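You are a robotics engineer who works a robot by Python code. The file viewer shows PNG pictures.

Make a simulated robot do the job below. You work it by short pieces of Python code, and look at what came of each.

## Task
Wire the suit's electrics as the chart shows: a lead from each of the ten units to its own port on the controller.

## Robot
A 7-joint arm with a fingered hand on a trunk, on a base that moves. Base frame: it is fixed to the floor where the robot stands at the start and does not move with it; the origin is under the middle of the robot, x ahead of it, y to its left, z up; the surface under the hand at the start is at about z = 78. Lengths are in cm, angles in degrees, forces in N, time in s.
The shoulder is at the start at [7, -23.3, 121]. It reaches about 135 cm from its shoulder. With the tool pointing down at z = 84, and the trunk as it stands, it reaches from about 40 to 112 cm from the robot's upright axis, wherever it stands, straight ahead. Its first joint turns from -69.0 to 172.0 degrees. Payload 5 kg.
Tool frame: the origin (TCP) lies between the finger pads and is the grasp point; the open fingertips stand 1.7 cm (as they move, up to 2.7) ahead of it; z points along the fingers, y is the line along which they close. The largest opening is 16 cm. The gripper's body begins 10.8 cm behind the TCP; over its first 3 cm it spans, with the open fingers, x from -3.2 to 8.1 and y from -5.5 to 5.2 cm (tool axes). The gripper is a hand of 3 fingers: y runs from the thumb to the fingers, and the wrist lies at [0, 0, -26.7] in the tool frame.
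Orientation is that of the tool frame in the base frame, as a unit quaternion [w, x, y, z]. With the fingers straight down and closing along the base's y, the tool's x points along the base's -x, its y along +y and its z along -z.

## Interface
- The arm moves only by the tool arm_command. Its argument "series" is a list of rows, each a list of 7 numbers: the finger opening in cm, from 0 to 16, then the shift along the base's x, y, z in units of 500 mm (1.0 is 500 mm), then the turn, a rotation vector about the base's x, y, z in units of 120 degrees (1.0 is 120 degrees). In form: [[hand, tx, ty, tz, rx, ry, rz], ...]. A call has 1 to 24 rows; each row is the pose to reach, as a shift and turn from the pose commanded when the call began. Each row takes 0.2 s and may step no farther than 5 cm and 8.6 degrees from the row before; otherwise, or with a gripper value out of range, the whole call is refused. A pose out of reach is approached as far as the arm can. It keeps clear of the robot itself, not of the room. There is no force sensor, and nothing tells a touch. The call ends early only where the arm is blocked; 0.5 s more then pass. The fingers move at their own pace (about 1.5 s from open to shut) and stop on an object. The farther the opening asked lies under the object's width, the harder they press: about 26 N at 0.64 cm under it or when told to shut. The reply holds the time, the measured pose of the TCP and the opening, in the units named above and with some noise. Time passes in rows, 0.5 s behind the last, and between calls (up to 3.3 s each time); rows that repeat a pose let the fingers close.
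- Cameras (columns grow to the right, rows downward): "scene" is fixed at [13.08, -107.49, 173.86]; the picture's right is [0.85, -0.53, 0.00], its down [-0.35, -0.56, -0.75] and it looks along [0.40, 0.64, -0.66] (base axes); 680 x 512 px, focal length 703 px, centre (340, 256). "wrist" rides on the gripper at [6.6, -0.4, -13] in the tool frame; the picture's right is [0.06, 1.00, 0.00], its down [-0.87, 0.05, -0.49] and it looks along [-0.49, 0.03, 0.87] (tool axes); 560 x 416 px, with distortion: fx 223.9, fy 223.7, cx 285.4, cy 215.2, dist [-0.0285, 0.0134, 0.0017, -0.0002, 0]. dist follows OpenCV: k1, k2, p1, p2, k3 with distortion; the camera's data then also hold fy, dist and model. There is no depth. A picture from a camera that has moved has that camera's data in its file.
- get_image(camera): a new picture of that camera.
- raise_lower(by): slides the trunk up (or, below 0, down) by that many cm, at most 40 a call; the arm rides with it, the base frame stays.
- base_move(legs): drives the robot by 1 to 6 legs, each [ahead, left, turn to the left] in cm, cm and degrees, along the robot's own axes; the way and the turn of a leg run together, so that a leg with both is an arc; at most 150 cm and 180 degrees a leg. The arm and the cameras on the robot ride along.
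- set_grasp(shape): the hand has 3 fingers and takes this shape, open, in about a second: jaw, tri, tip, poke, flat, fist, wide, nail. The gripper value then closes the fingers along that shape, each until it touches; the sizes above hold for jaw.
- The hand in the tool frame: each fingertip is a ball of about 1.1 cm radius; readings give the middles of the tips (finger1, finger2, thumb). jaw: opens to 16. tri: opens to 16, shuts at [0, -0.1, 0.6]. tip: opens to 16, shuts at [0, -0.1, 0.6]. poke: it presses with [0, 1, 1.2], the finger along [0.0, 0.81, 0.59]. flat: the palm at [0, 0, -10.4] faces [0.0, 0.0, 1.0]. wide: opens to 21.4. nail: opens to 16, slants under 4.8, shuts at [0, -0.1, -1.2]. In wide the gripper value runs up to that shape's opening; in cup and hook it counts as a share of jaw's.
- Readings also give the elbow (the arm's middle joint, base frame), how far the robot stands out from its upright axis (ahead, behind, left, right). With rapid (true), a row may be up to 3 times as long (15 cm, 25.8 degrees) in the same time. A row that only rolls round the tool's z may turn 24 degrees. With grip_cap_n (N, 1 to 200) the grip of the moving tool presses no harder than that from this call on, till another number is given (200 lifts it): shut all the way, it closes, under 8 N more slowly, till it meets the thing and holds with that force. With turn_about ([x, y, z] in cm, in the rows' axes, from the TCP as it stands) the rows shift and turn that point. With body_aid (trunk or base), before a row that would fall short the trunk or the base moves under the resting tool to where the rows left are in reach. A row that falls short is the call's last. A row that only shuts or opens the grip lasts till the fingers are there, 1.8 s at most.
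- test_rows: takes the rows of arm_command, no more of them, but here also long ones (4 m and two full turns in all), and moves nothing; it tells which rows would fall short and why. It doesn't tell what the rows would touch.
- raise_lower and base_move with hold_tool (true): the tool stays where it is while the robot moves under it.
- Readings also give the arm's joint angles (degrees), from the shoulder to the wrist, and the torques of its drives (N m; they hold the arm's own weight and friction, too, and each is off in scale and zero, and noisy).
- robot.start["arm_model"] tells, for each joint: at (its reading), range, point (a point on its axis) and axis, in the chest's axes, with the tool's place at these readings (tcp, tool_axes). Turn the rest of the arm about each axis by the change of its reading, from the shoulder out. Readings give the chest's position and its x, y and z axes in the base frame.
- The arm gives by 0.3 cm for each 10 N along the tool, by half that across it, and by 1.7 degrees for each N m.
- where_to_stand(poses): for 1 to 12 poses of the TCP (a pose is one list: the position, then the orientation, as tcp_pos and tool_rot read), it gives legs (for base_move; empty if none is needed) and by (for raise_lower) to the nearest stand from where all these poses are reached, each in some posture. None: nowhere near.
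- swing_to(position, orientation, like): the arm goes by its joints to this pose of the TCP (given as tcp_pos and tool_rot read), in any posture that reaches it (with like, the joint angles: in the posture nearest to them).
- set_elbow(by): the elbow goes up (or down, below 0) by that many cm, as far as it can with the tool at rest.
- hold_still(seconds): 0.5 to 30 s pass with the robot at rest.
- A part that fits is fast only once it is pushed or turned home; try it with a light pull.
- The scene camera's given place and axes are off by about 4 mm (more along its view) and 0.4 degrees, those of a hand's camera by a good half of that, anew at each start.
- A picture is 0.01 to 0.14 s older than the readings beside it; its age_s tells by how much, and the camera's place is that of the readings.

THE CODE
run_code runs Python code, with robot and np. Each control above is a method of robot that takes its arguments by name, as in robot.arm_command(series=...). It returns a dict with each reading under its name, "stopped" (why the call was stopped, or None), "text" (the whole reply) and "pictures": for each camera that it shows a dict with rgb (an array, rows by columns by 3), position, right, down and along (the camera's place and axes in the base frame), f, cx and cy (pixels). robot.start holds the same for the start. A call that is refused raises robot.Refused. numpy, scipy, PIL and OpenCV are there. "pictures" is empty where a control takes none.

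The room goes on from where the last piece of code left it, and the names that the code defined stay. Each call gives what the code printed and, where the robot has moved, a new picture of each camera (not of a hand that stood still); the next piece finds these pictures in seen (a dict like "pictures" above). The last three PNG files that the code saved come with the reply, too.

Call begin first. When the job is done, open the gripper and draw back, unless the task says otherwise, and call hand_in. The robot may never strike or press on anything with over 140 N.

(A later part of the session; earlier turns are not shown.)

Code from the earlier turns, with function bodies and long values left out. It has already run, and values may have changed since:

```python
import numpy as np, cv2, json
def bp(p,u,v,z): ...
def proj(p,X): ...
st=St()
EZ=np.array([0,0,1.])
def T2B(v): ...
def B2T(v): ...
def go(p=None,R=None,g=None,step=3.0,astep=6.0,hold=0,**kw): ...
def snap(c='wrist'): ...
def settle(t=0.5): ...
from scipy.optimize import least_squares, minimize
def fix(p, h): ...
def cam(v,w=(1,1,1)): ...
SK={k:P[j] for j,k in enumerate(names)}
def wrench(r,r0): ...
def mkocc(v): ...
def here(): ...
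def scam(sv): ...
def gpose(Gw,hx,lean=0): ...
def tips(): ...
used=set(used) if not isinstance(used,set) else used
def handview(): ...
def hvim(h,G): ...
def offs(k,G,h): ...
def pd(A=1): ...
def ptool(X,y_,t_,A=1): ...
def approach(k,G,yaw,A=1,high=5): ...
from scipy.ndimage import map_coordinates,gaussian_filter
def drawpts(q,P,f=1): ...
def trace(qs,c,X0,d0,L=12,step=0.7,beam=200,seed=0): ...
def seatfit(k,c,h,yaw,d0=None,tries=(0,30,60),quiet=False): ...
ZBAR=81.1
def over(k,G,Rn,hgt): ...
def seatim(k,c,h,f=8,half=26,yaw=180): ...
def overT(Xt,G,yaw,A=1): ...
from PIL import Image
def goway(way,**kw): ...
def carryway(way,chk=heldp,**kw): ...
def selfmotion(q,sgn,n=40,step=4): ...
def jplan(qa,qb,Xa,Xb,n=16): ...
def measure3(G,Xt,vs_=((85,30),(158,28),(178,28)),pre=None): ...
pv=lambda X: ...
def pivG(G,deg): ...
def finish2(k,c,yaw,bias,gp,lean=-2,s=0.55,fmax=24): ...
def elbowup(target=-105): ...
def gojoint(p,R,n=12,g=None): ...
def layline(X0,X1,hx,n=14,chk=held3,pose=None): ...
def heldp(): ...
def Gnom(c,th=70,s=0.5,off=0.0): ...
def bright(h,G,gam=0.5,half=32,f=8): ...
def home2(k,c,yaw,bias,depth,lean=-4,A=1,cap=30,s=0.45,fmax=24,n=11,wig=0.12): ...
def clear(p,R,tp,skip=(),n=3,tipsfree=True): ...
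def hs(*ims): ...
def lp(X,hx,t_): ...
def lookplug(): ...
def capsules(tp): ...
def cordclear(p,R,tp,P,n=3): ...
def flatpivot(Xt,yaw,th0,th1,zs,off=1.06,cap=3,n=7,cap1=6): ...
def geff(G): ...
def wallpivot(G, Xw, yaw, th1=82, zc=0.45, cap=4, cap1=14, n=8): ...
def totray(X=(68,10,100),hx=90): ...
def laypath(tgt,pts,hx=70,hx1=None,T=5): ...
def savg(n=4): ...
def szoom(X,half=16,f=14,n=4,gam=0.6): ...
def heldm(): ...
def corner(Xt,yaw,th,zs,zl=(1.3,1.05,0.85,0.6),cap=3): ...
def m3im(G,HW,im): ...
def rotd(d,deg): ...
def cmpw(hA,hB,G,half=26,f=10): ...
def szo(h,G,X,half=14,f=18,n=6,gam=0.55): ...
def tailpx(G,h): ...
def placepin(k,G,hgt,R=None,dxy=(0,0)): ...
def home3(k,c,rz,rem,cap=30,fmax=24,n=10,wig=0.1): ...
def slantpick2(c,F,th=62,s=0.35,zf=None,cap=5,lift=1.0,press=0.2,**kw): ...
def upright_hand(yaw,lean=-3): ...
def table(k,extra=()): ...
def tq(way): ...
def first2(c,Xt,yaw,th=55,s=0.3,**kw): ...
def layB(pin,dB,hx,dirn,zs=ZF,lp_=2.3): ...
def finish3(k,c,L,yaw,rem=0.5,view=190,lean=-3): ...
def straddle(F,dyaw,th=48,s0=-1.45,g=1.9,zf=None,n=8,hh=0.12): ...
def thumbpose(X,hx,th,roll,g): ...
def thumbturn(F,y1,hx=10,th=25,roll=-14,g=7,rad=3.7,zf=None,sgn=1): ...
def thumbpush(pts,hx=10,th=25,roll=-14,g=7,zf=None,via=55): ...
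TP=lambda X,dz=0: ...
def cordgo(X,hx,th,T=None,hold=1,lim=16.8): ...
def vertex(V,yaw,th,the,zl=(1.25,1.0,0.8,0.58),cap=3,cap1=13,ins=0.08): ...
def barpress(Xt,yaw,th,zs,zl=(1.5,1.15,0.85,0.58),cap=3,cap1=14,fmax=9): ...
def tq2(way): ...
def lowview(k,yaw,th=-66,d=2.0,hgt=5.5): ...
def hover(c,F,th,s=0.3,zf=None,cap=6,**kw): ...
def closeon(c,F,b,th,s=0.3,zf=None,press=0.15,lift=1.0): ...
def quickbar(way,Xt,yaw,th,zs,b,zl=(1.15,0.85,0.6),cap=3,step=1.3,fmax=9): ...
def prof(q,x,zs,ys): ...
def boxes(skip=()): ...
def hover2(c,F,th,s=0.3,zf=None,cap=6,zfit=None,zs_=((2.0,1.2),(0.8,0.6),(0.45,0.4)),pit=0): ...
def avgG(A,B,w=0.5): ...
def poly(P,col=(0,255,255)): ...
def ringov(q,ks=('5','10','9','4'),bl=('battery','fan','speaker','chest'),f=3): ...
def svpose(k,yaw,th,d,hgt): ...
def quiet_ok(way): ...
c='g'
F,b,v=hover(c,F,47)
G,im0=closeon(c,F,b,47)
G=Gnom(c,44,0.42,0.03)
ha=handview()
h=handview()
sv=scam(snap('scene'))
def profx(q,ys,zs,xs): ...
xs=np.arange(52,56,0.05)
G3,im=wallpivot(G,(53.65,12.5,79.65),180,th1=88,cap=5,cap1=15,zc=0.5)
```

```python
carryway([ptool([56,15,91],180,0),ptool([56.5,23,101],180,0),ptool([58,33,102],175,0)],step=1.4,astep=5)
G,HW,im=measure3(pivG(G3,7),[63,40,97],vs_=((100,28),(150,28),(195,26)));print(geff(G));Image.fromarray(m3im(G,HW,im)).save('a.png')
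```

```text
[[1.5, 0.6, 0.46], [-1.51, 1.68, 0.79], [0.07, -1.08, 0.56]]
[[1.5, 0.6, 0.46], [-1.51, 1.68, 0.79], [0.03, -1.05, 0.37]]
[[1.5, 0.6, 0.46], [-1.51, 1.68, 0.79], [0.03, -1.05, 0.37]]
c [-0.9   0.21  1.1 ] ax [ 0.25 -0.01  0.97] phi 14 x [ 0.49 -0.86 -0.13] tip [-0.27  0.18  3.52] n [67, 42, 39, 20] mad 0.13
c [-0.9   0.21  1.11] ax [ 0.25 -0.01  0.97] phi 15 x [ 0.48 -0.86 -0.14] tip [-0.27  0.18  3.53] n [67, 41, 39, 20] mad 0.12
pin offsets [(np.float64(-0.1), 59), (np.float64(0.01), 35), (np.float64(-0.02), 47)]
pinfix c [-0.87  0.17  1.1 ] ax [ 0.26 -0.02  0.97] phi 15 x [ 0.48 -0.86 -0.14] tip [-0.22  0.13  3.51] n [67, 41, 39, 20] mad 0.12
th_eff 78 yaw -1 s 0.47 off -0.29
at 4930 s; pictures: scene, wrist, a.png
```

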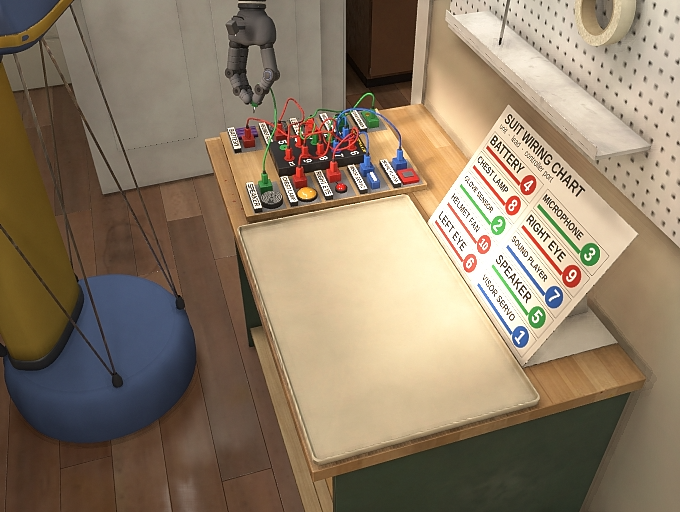

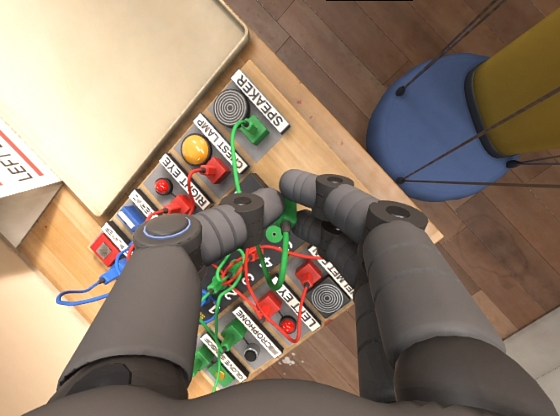

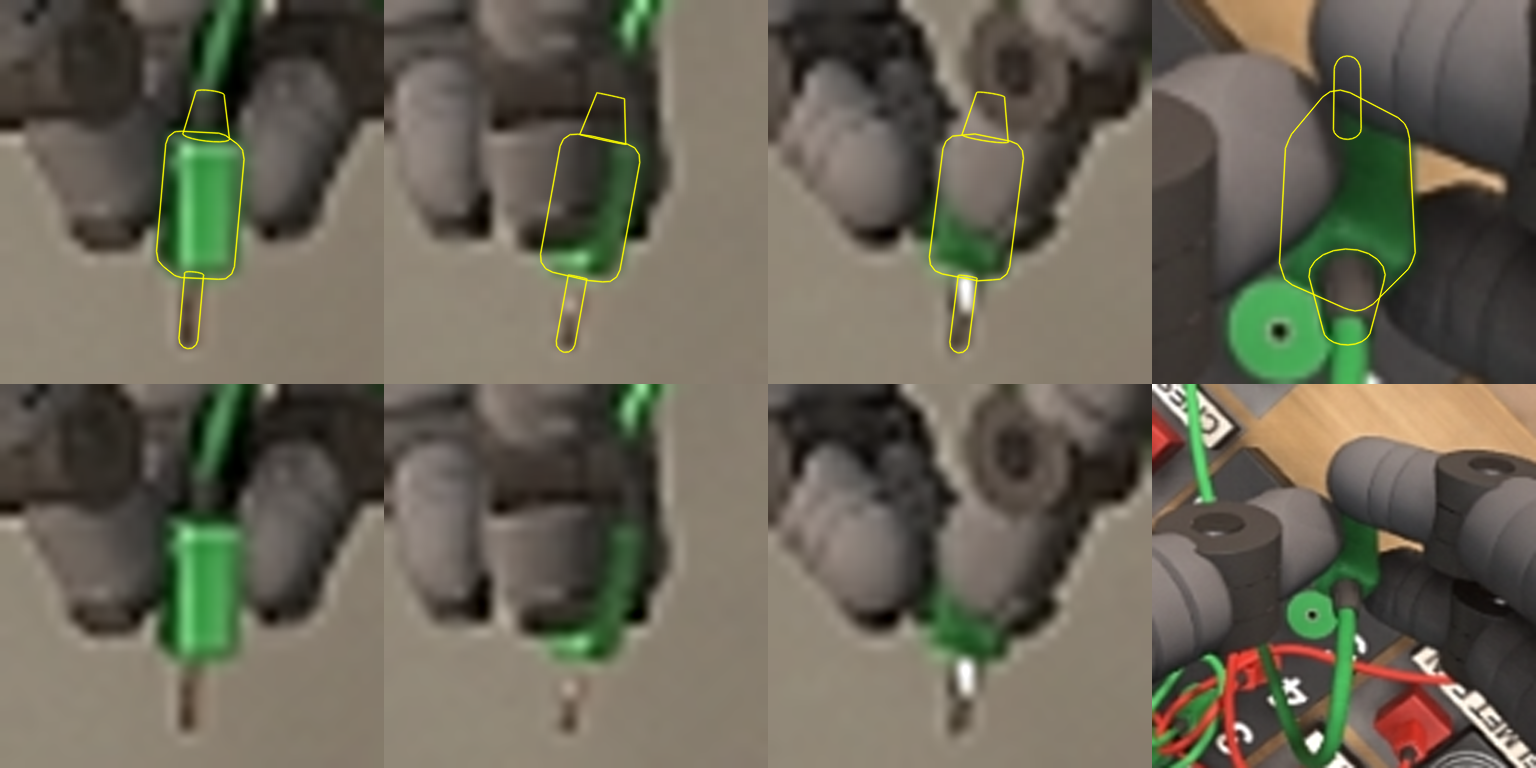

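```python
tp=np.array(tips());sv=scam(snap('scene'))
qs=[HW[0]['q'],HW[1]['q'],HW[2]['q'],sv]
Pb=trace(qs,'r',SK['battery']+[0,0,3.4],T2B([0.1,0,1]),L=16,beam=300);print(np.round([B2T(p_) for p_ in Pb[::2]],1))
P10=trace(qs,'r',SK['10']+[0,0,3.4],T2B([0.1,0,1]),L=12,beam=300);print(np.round([B2T(p_) for p_ in P10[::2]],1))
for yw in (110,120,130,140,150,165,180,195,205,215):
    Rn=ptool([0,0,0],yw,0)[1];p,R=over('5',G,Rn,-1.4)
    print(yw,[x for x in clear(p,R,tp,n=6) if x[2]!='ctrl'][:2],cordclear(p,R,tp,Pb,1),cordclear(p,R,tp,P10,1),quiet_ok([(p+[0,0,3],R)]))
Image.fromarray(np.hstack([drawpts(q_,np.vstack([Pb,P10]),2)[100:700,400:1000] for q_ in qs[:2]])).save('a.png')
```

```text
[[61.4 48.7 85.6]
 [62.3 48.5 86.7]
 [63.3 47.9 87.3]
 [64.5 47.2 87.2]
 [65.6 46.3 87.1]
 [66.7 45.5 86.8]
 [67.6 44.5 86.5]
 [68.5 43.4 86.3]
 [69.3 42.4 85.8]
 [70.3 41.5 85.4]
 [71.6 41.  85. ]
 [72.9 40.6 85. ]]
[[69.1 36.1 86.2]
 [69.6 36.8 87.3]
 [69.9 37.8 88.3]
 [70.1 39.1 88.7]
 [70.8 40.3 88.7]
 [71.9 41.1 88.5]
 [73.  42.  88.1]
 [73.8 42.9 87.7]
 [74.6 44.1 87.7]]
110 [(0.41, 'f2tip', 'plug_4'), (0.72, 'f2j', 'plug_4')] [(-0.54, 'f1j', 13, -0.7)] [(1.29, 'f2mid', 13, -0.5)] True
120 [(0.72, 'f2tip', 'plug_4'), (1.19, 'f2j', 'plug_4')] [(-0.99, 'f1mid', 12, -0.2)] [(1.87, 'f2j', 13, -1.7)] True
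130 [(0.96, 'f2tip', 'plug_4'), (1.39, 'thj', 'plug_10')] [(-1.1, 'f1mid', 11, 0.3)] [(2.22, 'thj', 0, -0.2)] True
140 [(0.85, 'thj', 'plug_10'), (1.0, 'thmid', 'plug_10')] [(-0.49, 'f1mid', 11, 0.3)] [(1.64, 'thj', 0, -0.2)] True
150 [(0.35, 'thj', 'plug_10'), (0.5, 'thmid', 'plug_10')] [(-0.38, 'f2j', 14, -0.2)] [(1.06, 'thmid', 1, -0.1)] True
165 [(-0.14, 'thj', 'plug_10'), (-0.04, 'thj', 'rel_10')] [(-1.05, 'f2j', 13, -0.2)] [(0.02, 'thmid', 1, 0.5)] True
180 [(-0.25, 'thmid', 'rel_10'), (-0.24, 'thj', 'rel_10')] [(-1.03, 'f2j', 13, -0.2)] [(-1.02, 'thmid', 2, -0.1)] True
195 [(-0.12, 'thj', 'plug_10'), (0.01, 'thj', 'rel_10')] [(-0.27, 'f2j', 13, -0.2)] [(-0.58, 'thmid', 2, -0.1)] True
205 [(0.19, 'thj', 'plug_10'), (0.34, 'thmid', 'plug_10')] [(0.25, 'f2j', 13, -0.2)] [(-0.02, 'thmid', 3, -0.6)] True
215 [(0.6, 'thj', 'plug_9'), (0.66, 'thj', 'plug_10')] [(0.72, 'f2tip', 15, -1.2)] [(0.6, 'thmid', 3, -0.6)] True
at 4930 s; pictures: scene, wrist, a.png
```

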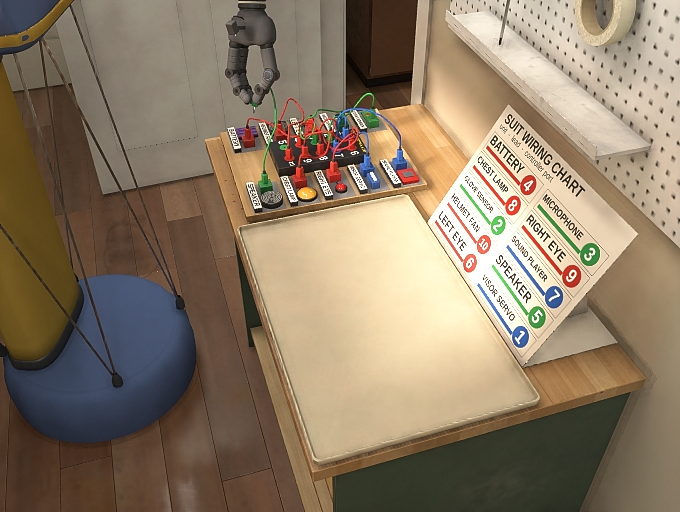

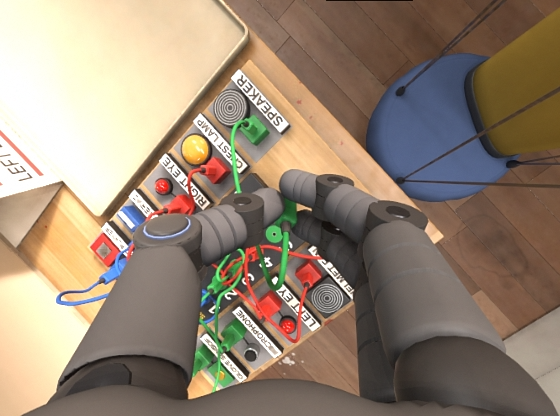

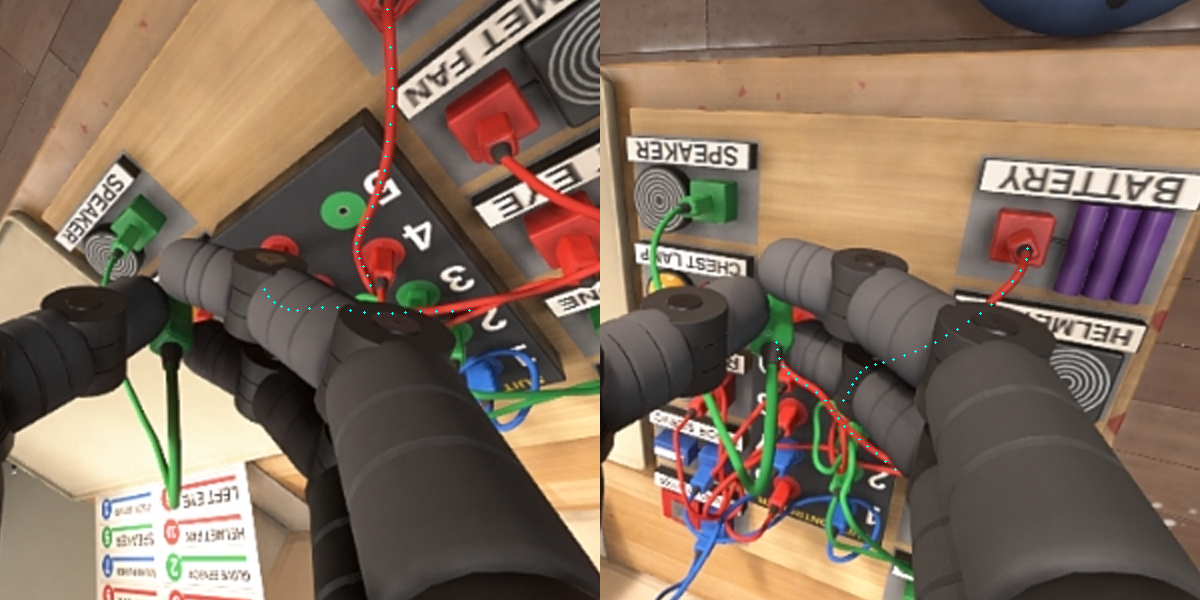

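```python
used.add('5')
PCOL={'1':'b','7':'b','2':'g','3':'g','5':'g','4':'r','6':'r','8':'r','9':'r','10':'r'}
def ringobs(q,v,ks=None,search=0.3,R0=1.25):
    img=q['rgb'].astype(np.float32);occ=mkocc(v) if v is not None else None;obs=[]
    for k in (ks or PCOL):
        if (SK[k]-q['position'])@q['along']<5: continue
        ch={'r':0,'g':1,'b':2}[PCOL[k]];rr=np.arange(-search-0.2,search+0.2001,0.02)
        for a in np.radians(np.arange(0,360,7.5)):
            d=np.array([np.cos(a),np.sin(a),0]);P=SK[k]+(R0+rr)[:,None]*d;u=proj(q,P)
            if u[:,0].min()<4 or u[:,0].max()>555 or u[:,1].min()<4 or u[:,1].max()>370: continue
            if np.linalg.norm(u[0]-u[-1])<4.5: continue
            C=np.stack([map_coordinates(img[...,i],[u[:,1],u[:,0]],order=1) for i in range(3)],1);col=C[:,ch]-np.delete(C,ch,1).mean(1)
            if col[:4].min()<45 or np.abs(col[-4:]).max()>14 or C[-4:].mean()>105 or C[-4:].mean()<35: continue
            sig=C[:,ch];mid=(sig[:4].mean()+sig[-4:].mean())/2;ix=np.nonzero((sig[:-1]>=mid)&(sig[1:]<mid))[0]
            if len(ix)!=1 or sig[:4].mean()-sig[-4:].mean()<40: continue
            i=ix[0];r=rr[i]+0.02*(sig[i]-mid)/(sig[i]-sig[i+1])
            if abs(r)>search: continue
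            obs.append((k,d,proj(q,SK[k]+(R0+r)*d),r))
    return obs
def ringpnp(v,q=None,verbose=True):
    q0_=q or cam(v);q=q0_
    for it,se in enumerate((0.3,0.15)):
        ob=ringobs(q,v,search=se)
        if len(ob)<10: 
            if verbose: print('rings: too few',len(ob))
            return q,0
        U=np.array([o[2] for o in ob]);D=np.array([o[1] for o in ob]);Cc=np.array([SK[o[0]] for o in ob]);Tn=np.cross(EZ,D)
        def f(d):
            q2=fix(q0_,d[:6]);P=Cc+(1.25+d[6])*D;u=proj(q2,P);t=proj(q2,P+0.05*Tn)-u;t/=np.linalg.norm(t,axis=1)[:,None]
            return np.r_[((U-u)[:,0]*t[:,1]-(U-u)[:,1]*t[:,0])/0.35,d/np.array([.15,.15,.15,.1,.1,.1,0.02])]
        o=least_squares(f,np.zeros(7),loss='cauchy',f_scale=1.0);q=fix(q0_,o.x[:6])
    if verbose:
        from collections import Counter
        print('rings',dict(Counter(o_[0] for o_ in ob)),'shift',B2T(q['position']-q0_['position']).round(2),'rot',o.x[:3].round(2),'dr %.2f'%o.x[6],'res %.2f'%(np.median(np.abs(f(o.x)[:-7]))*0.35))
    return q,len(ob)
def pnp(v,verbose=False,search=0.3,q=None):
    q,n=ringpnp(v,q,verbose=verbose);return q,n,None
for h_ in HW: pnp(h_['v'],True)
carryway([overT([63,39.5,90],G,205),overT([63.5,39.3,84],G,212),overT([66.3,40,83.3],G,212)],step=1.1,astep=4)
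h=handview();pnp(h['v'],True);print(tips())
Image.fromarray(cmpw(HW[-1],h,G,28,9)).save('a.png');Image.fromarray(ringov(h['q'],f=2)).save('b.png')
```

```text
rings {'1': 9, '3': 15, '5': 34, '4': 23, '9': 4, '10': 24} shift [-0.02 -0.05  0.01] rot [-0.15 -0.11 -0.03] dr -0.02 res 0.08
rings {'2': 3, '8': 2, '10': 6} shift [-0.16  0.02 -0.02] rot [ 0.03  0.06 -0.01] dr -0.01 res 0.15
rings {'1': 3, '2': 6, '5': 27, '4': 4} shift [-0.01 -0.02 -0.  ] rot [ 0.01 -0.01 -0.12] dr -0.01 res 0.07
rings {'7': 15, '6': 13, '8': 26, '9': 37, '10': 14} shift [-0.04 -0.01  0.  ] rot [-0.03 -0.05 -0.05] dr -0.02 res 0.06
[[1.48, 0.81, 0.35], [-1.51, 1.68, 0.79], [-0.07, -0.96, 0.44]]
at 4937 s; pictures: scene, wrist, a.png, b.png
```

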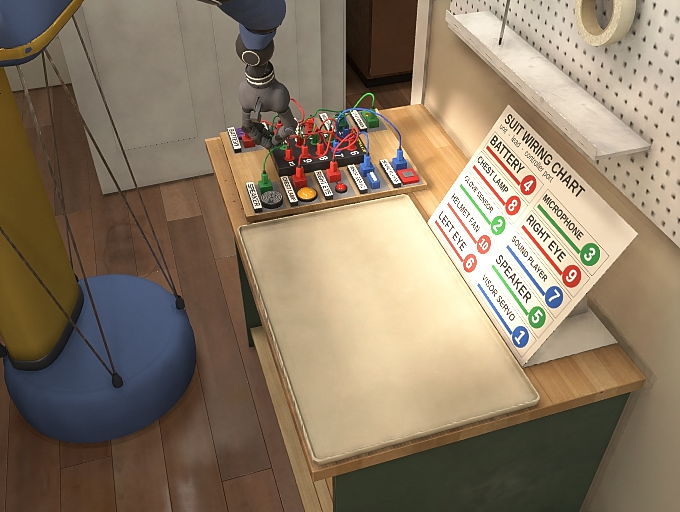

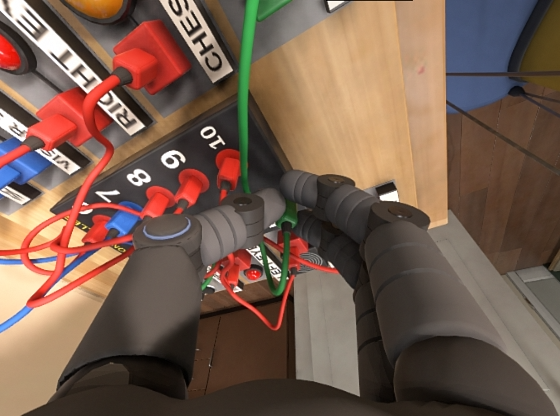

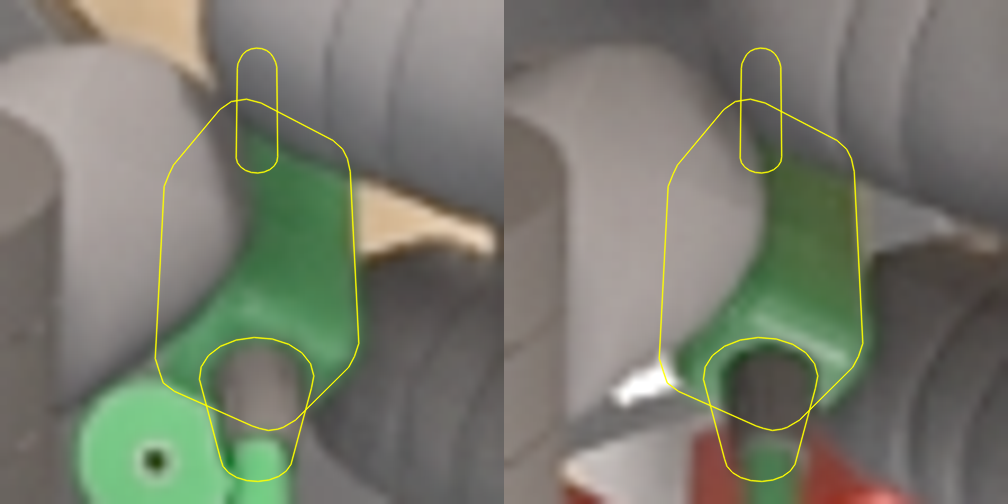

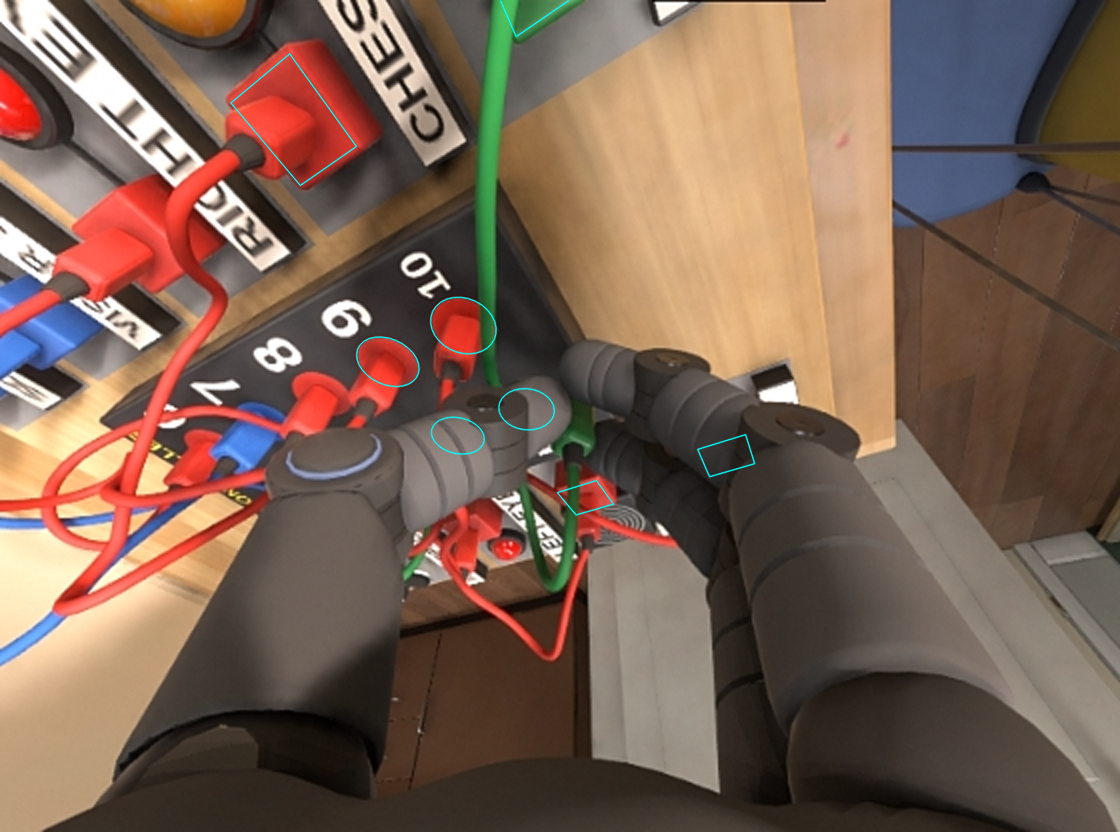

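```python
G=dict(G);G['p']=G['p']+[-0.03,0.09,0]
sv=scam(snap('scene'));sv['rgb']=savg(6).astype(np.uint8)
Pg=trace([h['q'],sv],'g',SK['speaker']+[0,0,3.4],T2B([0.3,0.1,1]),L=17,beam=300);print(np.round([B2T(p_) for p_ in Pg[::2]],1))
Image.fromarray(np.hstack([cv2.resize(sv['rgb'][110:200,240:330],None,fx=8,fy=8,interpolation=cv2.INTER_CUBIC),drawpts(h['q'],Pg,2)[:720,300:800]])).save('a.png')
```

```text
[[61.8 28.4 85.4]
 [61.4 27.2 84.9]
 [61.  25.9 84.5]
 [60.6 24.6 84.2]
 [60.2 23.3 84. ]
 [59.8 22.  84.5]
 [59.7 20.8 85.2]
 [59.6 19.8 86.1]
 [59.6 19.1 87.3]
 [59.6 18.5 88.6]
 [59.7 18.1 90. ]
 [59.8 17.8 91.3]
 [60.  17.3 92.6]]
Traceback (most recent call last):
  File "code591", line 4, in <module>
    Image.fromarray(np.hstack([cv2.resize(sv['rgb'][110:200,240:330],None,fx=8,fy=8,interpolation=cv2.INTER_CUBIC),drawpts(h['q'],Pg,2)[:720,300:800]])).save('a.png')
                                                                                                                   ~~~~~~~^^^^^^^^^^^^^
  File "code197", line 21, in drawpts
    for u in proj(q,P): cv2.circle(im,(int((u[0]+.5)*f),int((u[1]+.5)*f)),1,(0,255,255),-1)
                        ~~~~~~~~~~^^^^^^^^^^^^^^^^^^^^^^^^^^^^^^^^^^^^^^^^^^^^^^^^^^^^^^^^^
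cv2.error: OpenCV(4.12.0) :-1: error: (-5:Bad argument) in function 'circle'
> Overload resolution failed:
>  - Can't parse 'center'. Sequence item with index 0 has a wrong type
>  - Can't parse 'center'. Sequence item with index 0 has a wrong type
at 4937 s; pictures: none, as the robot has not moved
```

```python
Image.fromarray(cv2.resize(sv['rgb'][110:200,240:330],None,fx=11,fy=11,interpolation=cv2.INTER_CUBIC)).save('a.png')
# points along the wrist rays of the green cord, projected into the scene zoom for heights 83..88
for uv in ((245,60),(243,130),(244,180),(264,250)):
    print(uv,[(z,B2T(bp(h['q'],*uv,z))[:2].round(1).tolist(),((proj(sv,bp(h['q'],*uv,z))-[240,110]+.5)*11).round().tolist()) for z in (84,86,88)])
```

```text
(245, 60) [(84, [64.1, 31.0], [363.0, 645.0]), (86, [63.7, 30.8], [338.0, 570.0]), (88, [63.3, 30.7], [312.0, 495.0])]
(243, 130) [(84, [66.3, 34.0], [433.0, 548.0]), (86, [65.6, 33.4], [398.0, 488.0]), (88, [64.8, 32.8], [363.0, 427.0])]
(244, 180) [(84, [68.4, 37.3], [494.0, 451.0]), (86, [67.3, 36.2], [452.0, 405.0]), (88, [66.3, 35.1], [408.0, 358.0])]
(264, 250) [(84, [71.3, 45.3], [543.0, 237.0]), (86, [69.9, 43.1], [496.0, 221.0]), (88, [68.4, 40.8], [447.0, 203.0])]
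at 4937 s; pictures: a.png
```

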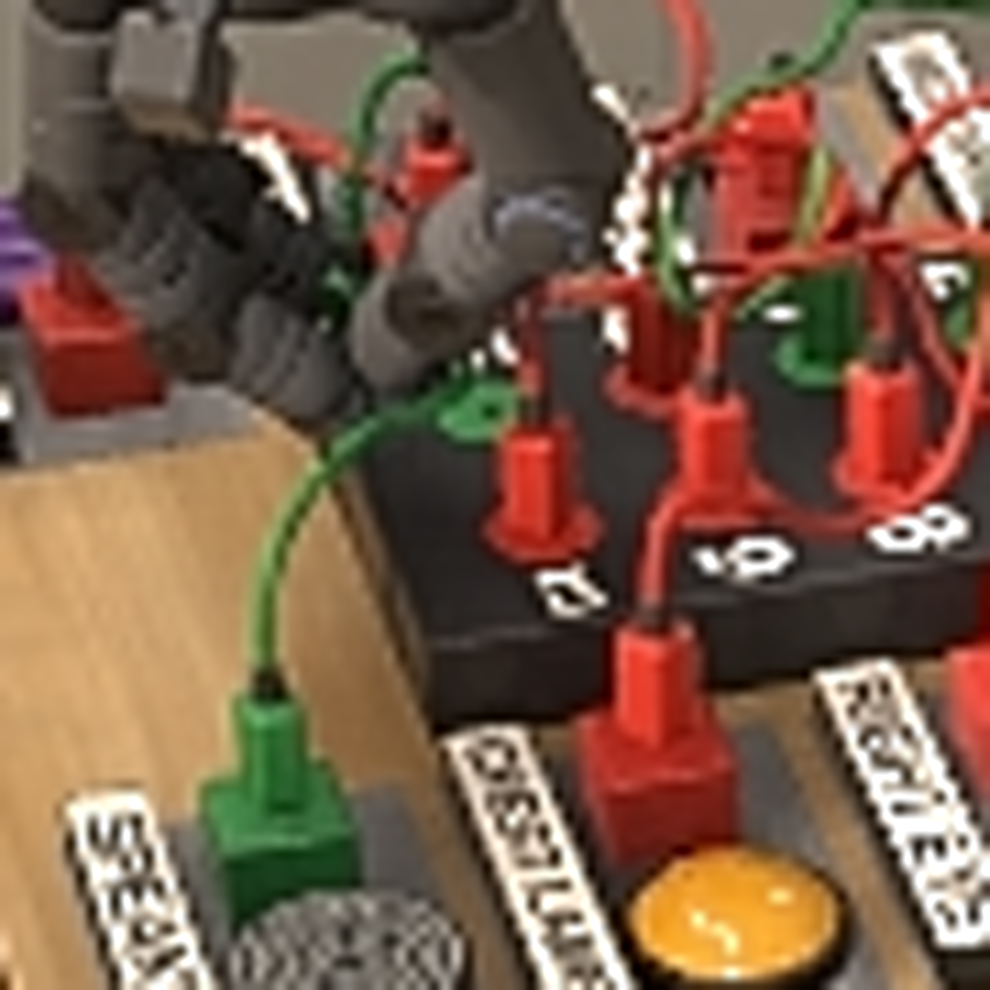

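```python
r0=settle()
h=approach('5',G,212,high=0.8);pnp(h['v'],True);print(wrench(st.last,r0).round(1),offs('5',G,h)[0].round(2))
Image.fromarray(np.vstack([cmpw(HW[-1],h,G,28,9),szo(h,G,SK['5']+[0,0,1.5],n=10)])).save('a.png')
```

```text
off [ 0.02 -0.13  0.76] ax [ 0.  0. -1.] [[1.52, 0.64, 0.43], [-1.51, 1.68, 0.79], [-0.07, -0.96, 0.44]]
off [ 0.06 -0.02  0.41] ax [ 0.01  0.   -1.  ] [[1.52, 0.64, 0.43], [-1.51, 1.68, 0.79], [-0.07, -0.96, 0.44]]
rings {'7': 12, '3': 2, '5': 1, '6': 18, '8': 24, '9': 17, '10': 17} shift [-0.06 -0.    0.03] rot [-0.06 -0.11 -0.04] dr -0.01 res 0.08
[-1.1  0.4 -0.2] [ 0.03 -0.02  0.44]
at 4942 s; pictures: scene, wrist, a.png
```

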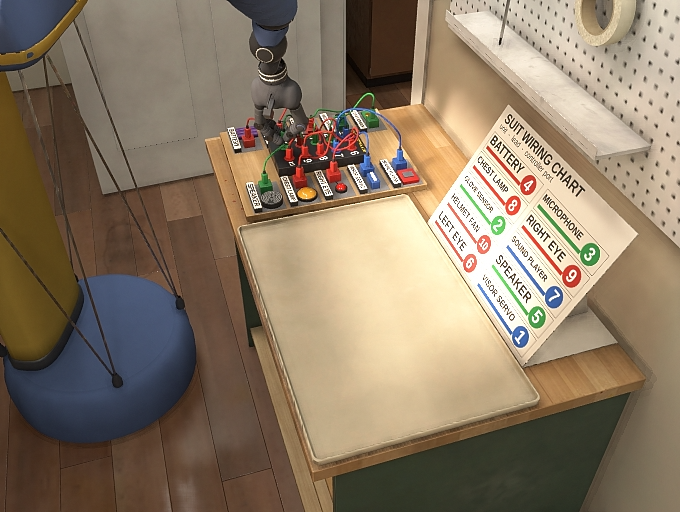

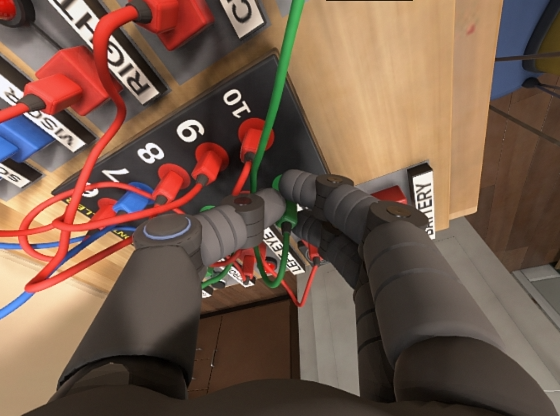

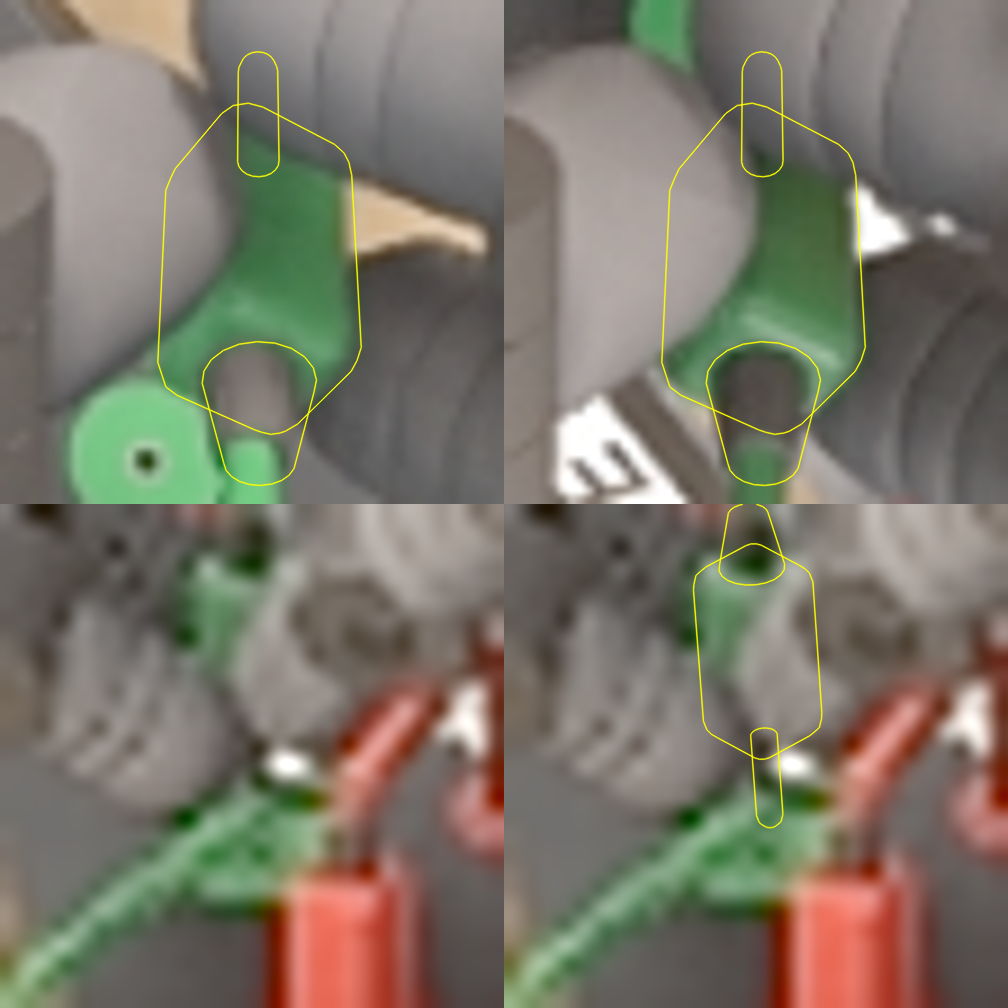

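```python
L,z0=push2('5',G,0.85,fmax=8,step=0.2)
Image.fromarray(np.vstack([cmpw(h,L[-1],G,28,9),szo(L[-1],G,SK['5']+[0,0,1.5],n=6)])).save('a.png')
```

```text
cmd 0.15 depth 0.16 xy [0.   0.04] F [0.1 0.7 3.4] pd 3.03
cmd 0.35 depth 0.26 xy [-0.04  0.02] F [0.2 1.5 3.7] pd 2.99
cmd 0.55 depth 0.40 xy [-0.02  0.03] F [0.2 1.2 4.2] pd 2.99
cmd 0.75 depth 0.58 xy [-0.    0.05] F [0.7 1.1 8.3] pd 2.99
at 4948 s; pictures: scene, wrist, a.png
```

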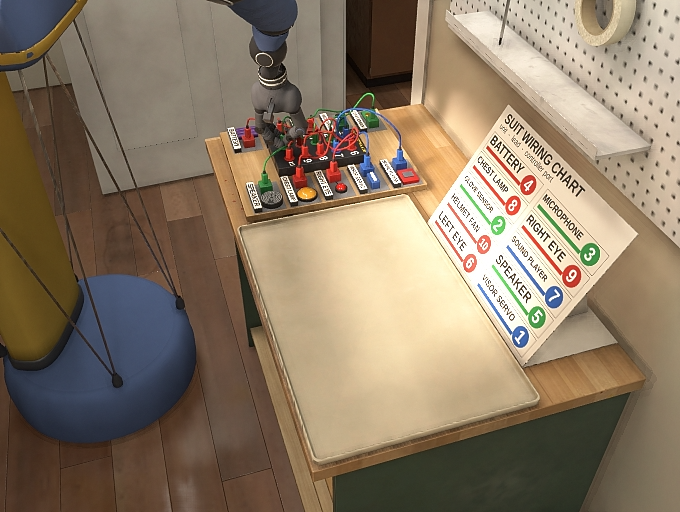

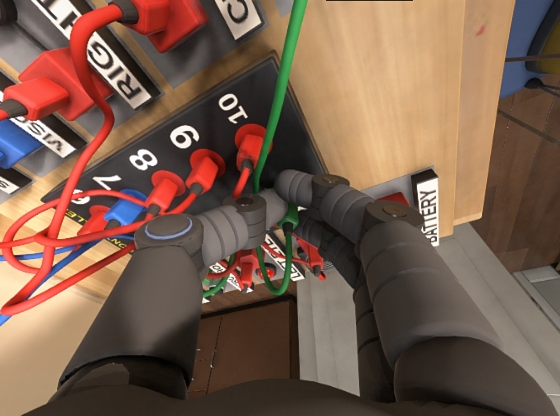

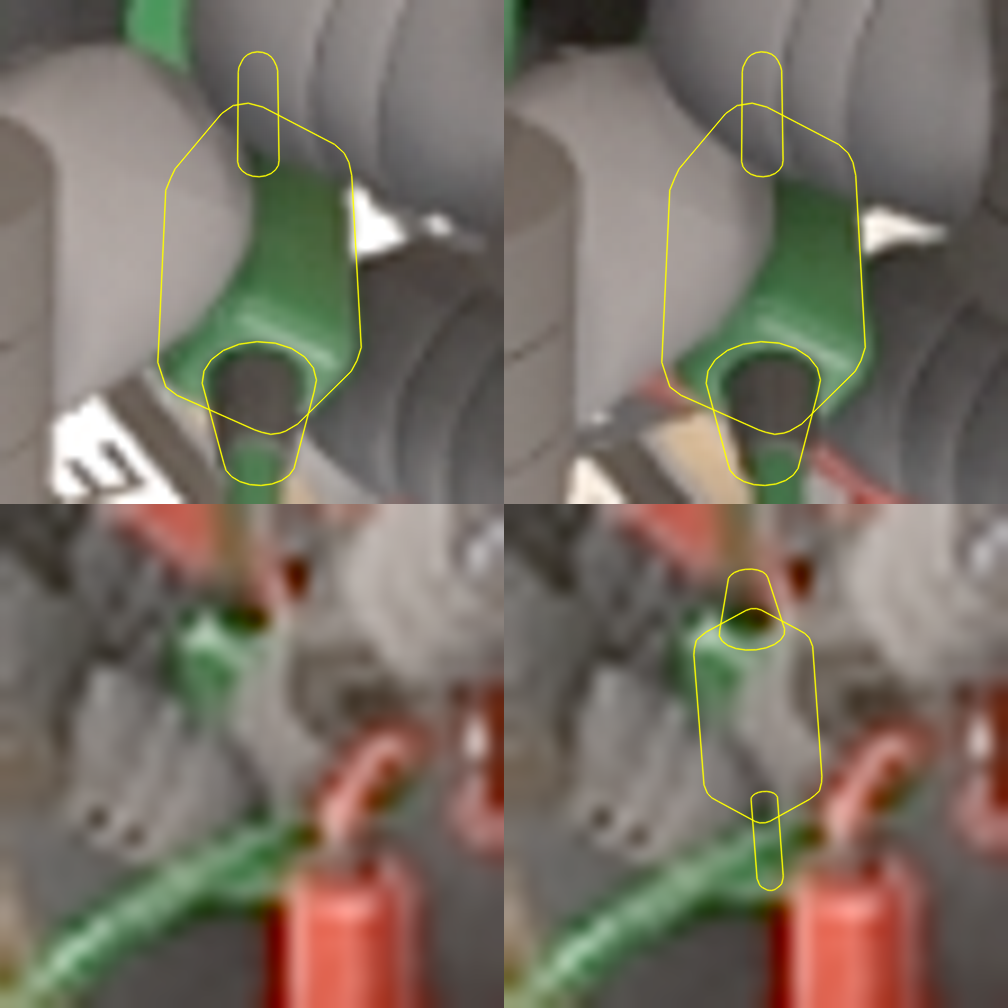

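```python
rz=L[0]['v']['read'];upright_hand(212,-5);print(wrench(settle(),rz).round(1),tips())
h,im=home3('5',c,rz,0.9);Image.fromarray(im).save('b.png');gp,dy,im=seatfit('5',c,h,212,d0=1.3);Image.fromarray(im).save('a.png')
```

```text
lean -12 -> -5
[1.3 1.  2.5] [[1.47, 0.41, 0.36], [-1.51, 1.68, 0.79], [0.01, -1.03, 0.36]]
[[1.56, 0.16, 0.37], [-1.51, 1.68, 0.79], [0.08, -0.76, 0.27]] 2.96 grip F [1. 3. 3.]
0.3/0.12/7N(1,2)pd2.96 0.6/0.32/7N(0,3)pd2.96 0.9/0.59/11N(2,3)pd2.96 1.2/0.79/11N(2,1)pd2.96 1.5/0.80/19N(0,1)pd2.97 1.8/1.02/20N(-0,-0)pd2.97 2.1/1.13/24N(1,-2)pd2.83
gap 0.01 roll -15 n [51] mad 0.15 sc 34
at 4970 s; pictures: scene, wrist, b.png, a.png
```

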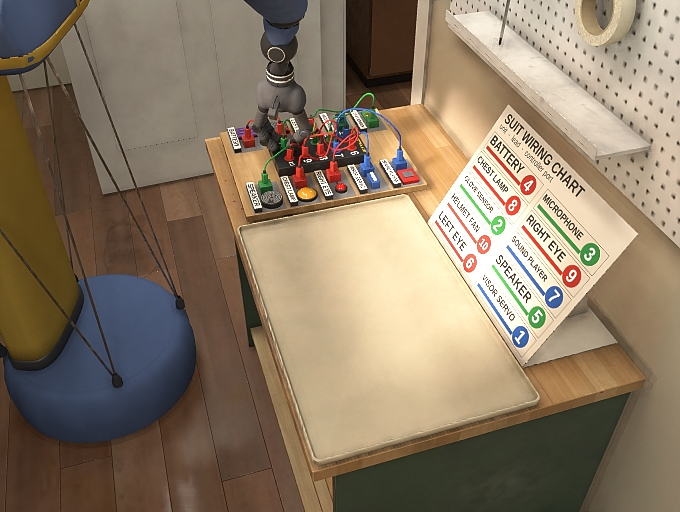

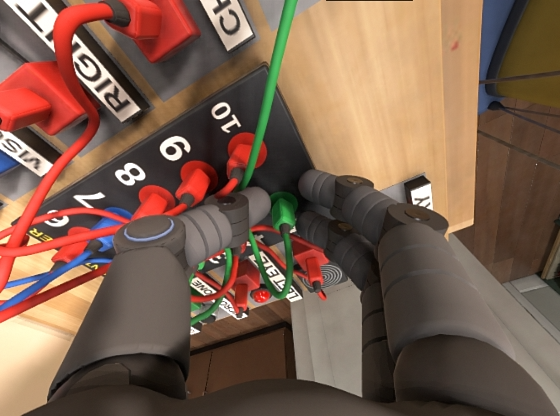

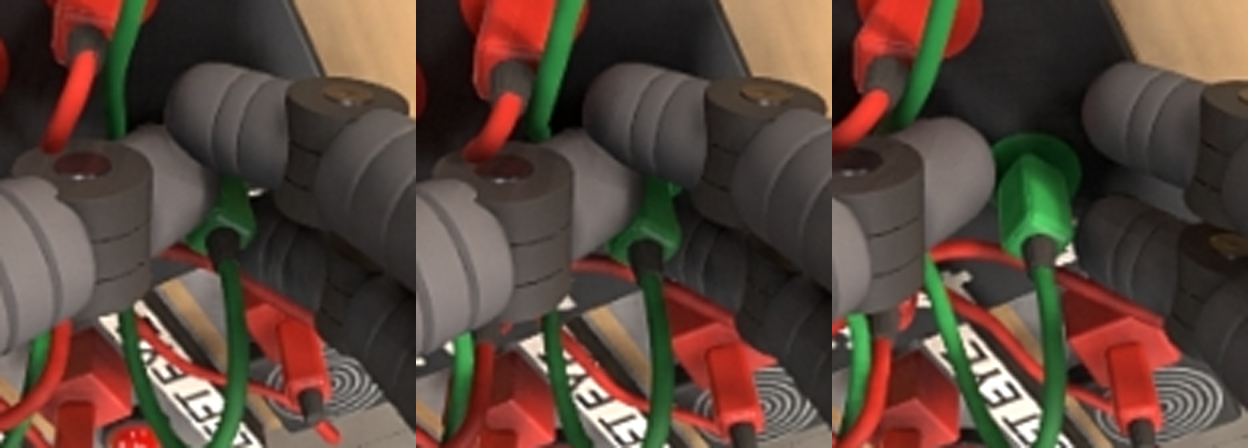

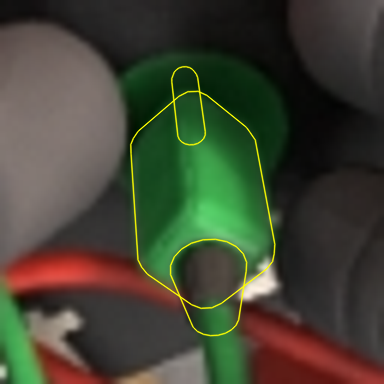

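```python
r0=settle();n_=T2B([np.cos(np.radians(200)),np.sin(np.radians(200)),0])
go(st.p+n_*0.4+[0,0,2.6],step=0.7);print(wrench(settle(),r0).round(1));L_=[here()]
go(st.p+n_*2+[0,0,3.5],step=0.9);L_.append(here());go(st.p+n_*1.5+[0,0,3],step=1.2,g=3)
way=[svpose('5',190,-42,4,8.5)];print(quiet_ok(way));goway(way,g=3,hold=1);h=handview();pnp(h['v'],True)
Image.fromarray(np.hstack([seatim(k_,PCOL[k_],h) for k_ in ('5','10','9')])).save('a.png');Image.fromarray(np.hstack([v['rgb'] for v in L_])).save('b.png')
```

```text
[ 4.9  0.2 -6.3]
True
rings {'7': 8, '2': 7, '3': 11, '5': 39, '4': 2, '6': 2, '8': 7, '9': 10, '10': 35} shift [ 0.   -0.06  0.03] rot [-0.1   0.04  0.01] dr -0.01 res 0.05
gap 0.04 roll 27 n [61] mad 0.10 sc 47
gap 0.33 roll -26 n [58] mad 0.11 sc 40
gap 0.11 roll -29 n [22] mad 0.20 sc 12
at 4979 s; pictures: scene, wrist, a.png, b.png
```

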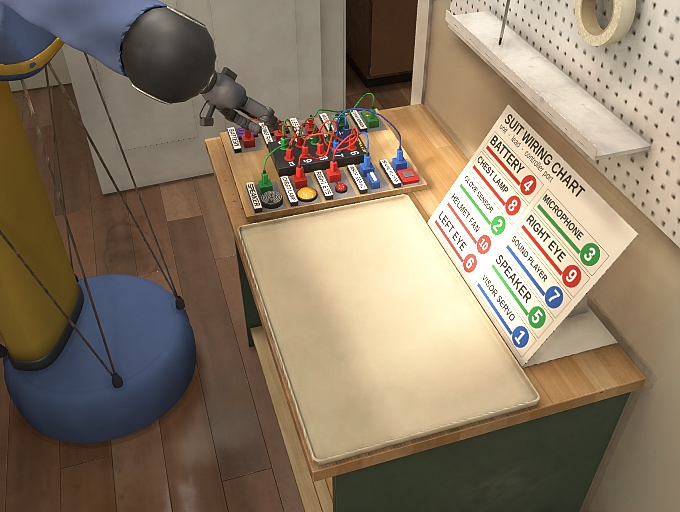

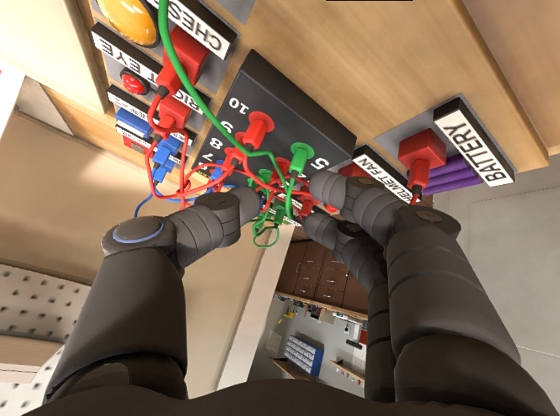

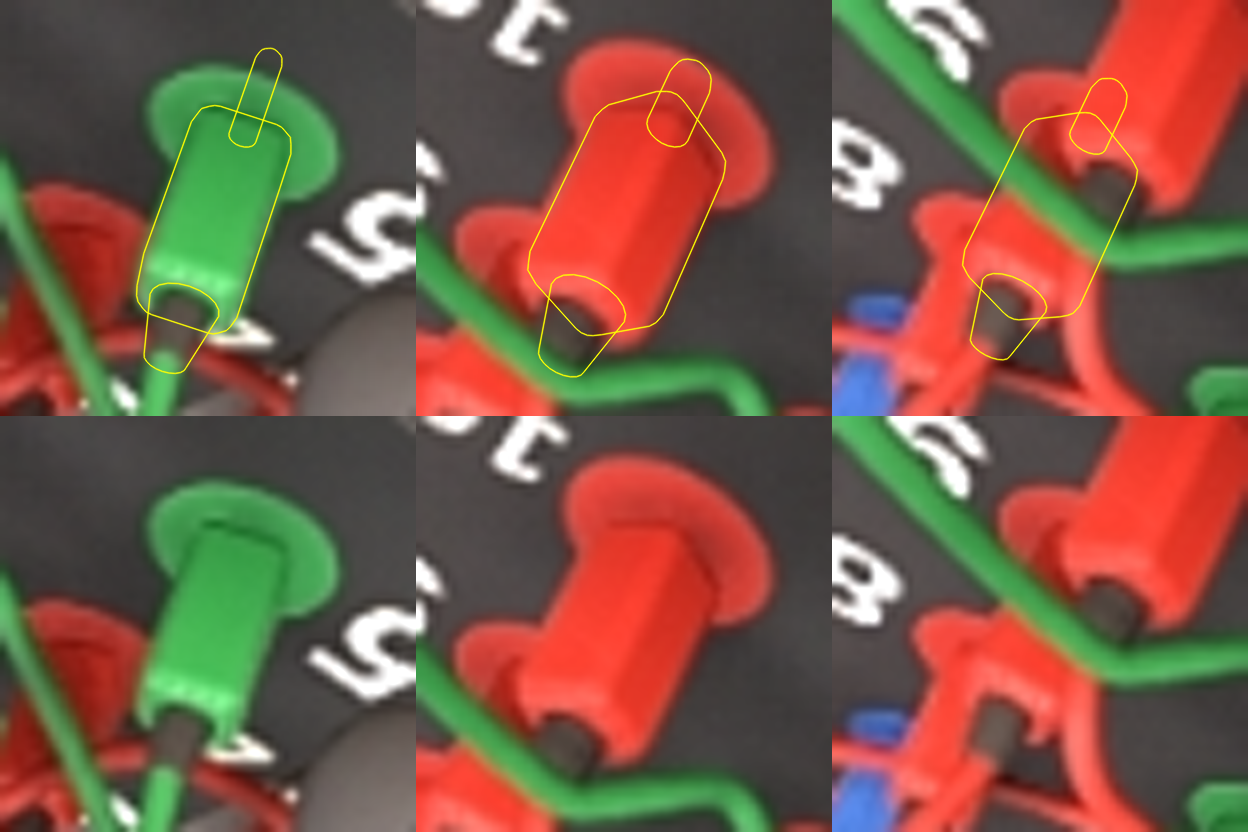

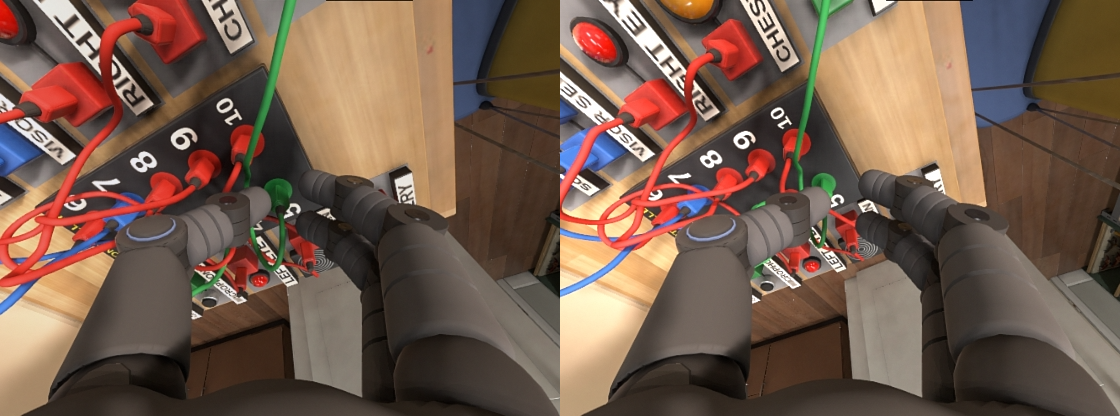

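```python
hA=h
goway([svpose('10',215,-35,5,10)],hold=1);hB=handview()
goway([gpose(T2B([73,33,97]),180)],hold=1);hC=handview();sv=scam(snap('scene'))
def zoomat(q,X,half,f):
    u=proj(q,X).astype(int);im=cv2.copyMakeBorder(q['rgb'],half,half,half,half,cv2.BORDER_CONSTANT)
    return cv2.resize(im[u[1]:u[1]+2*half,u[0]:u[0]+2*half],None,fx=f,fy=f,interpolation=cv2.INTER_CUBIC)
X=SK['10']+T2B([0,2,3])
Image.fromarray(np.hstack([zoomat(h_['q'],X,80,3.5) for h_ in (hA,hB,hC)])).save('a.png')
```

```text
at 4985 s; pictures: scene, wrist, a.png
```

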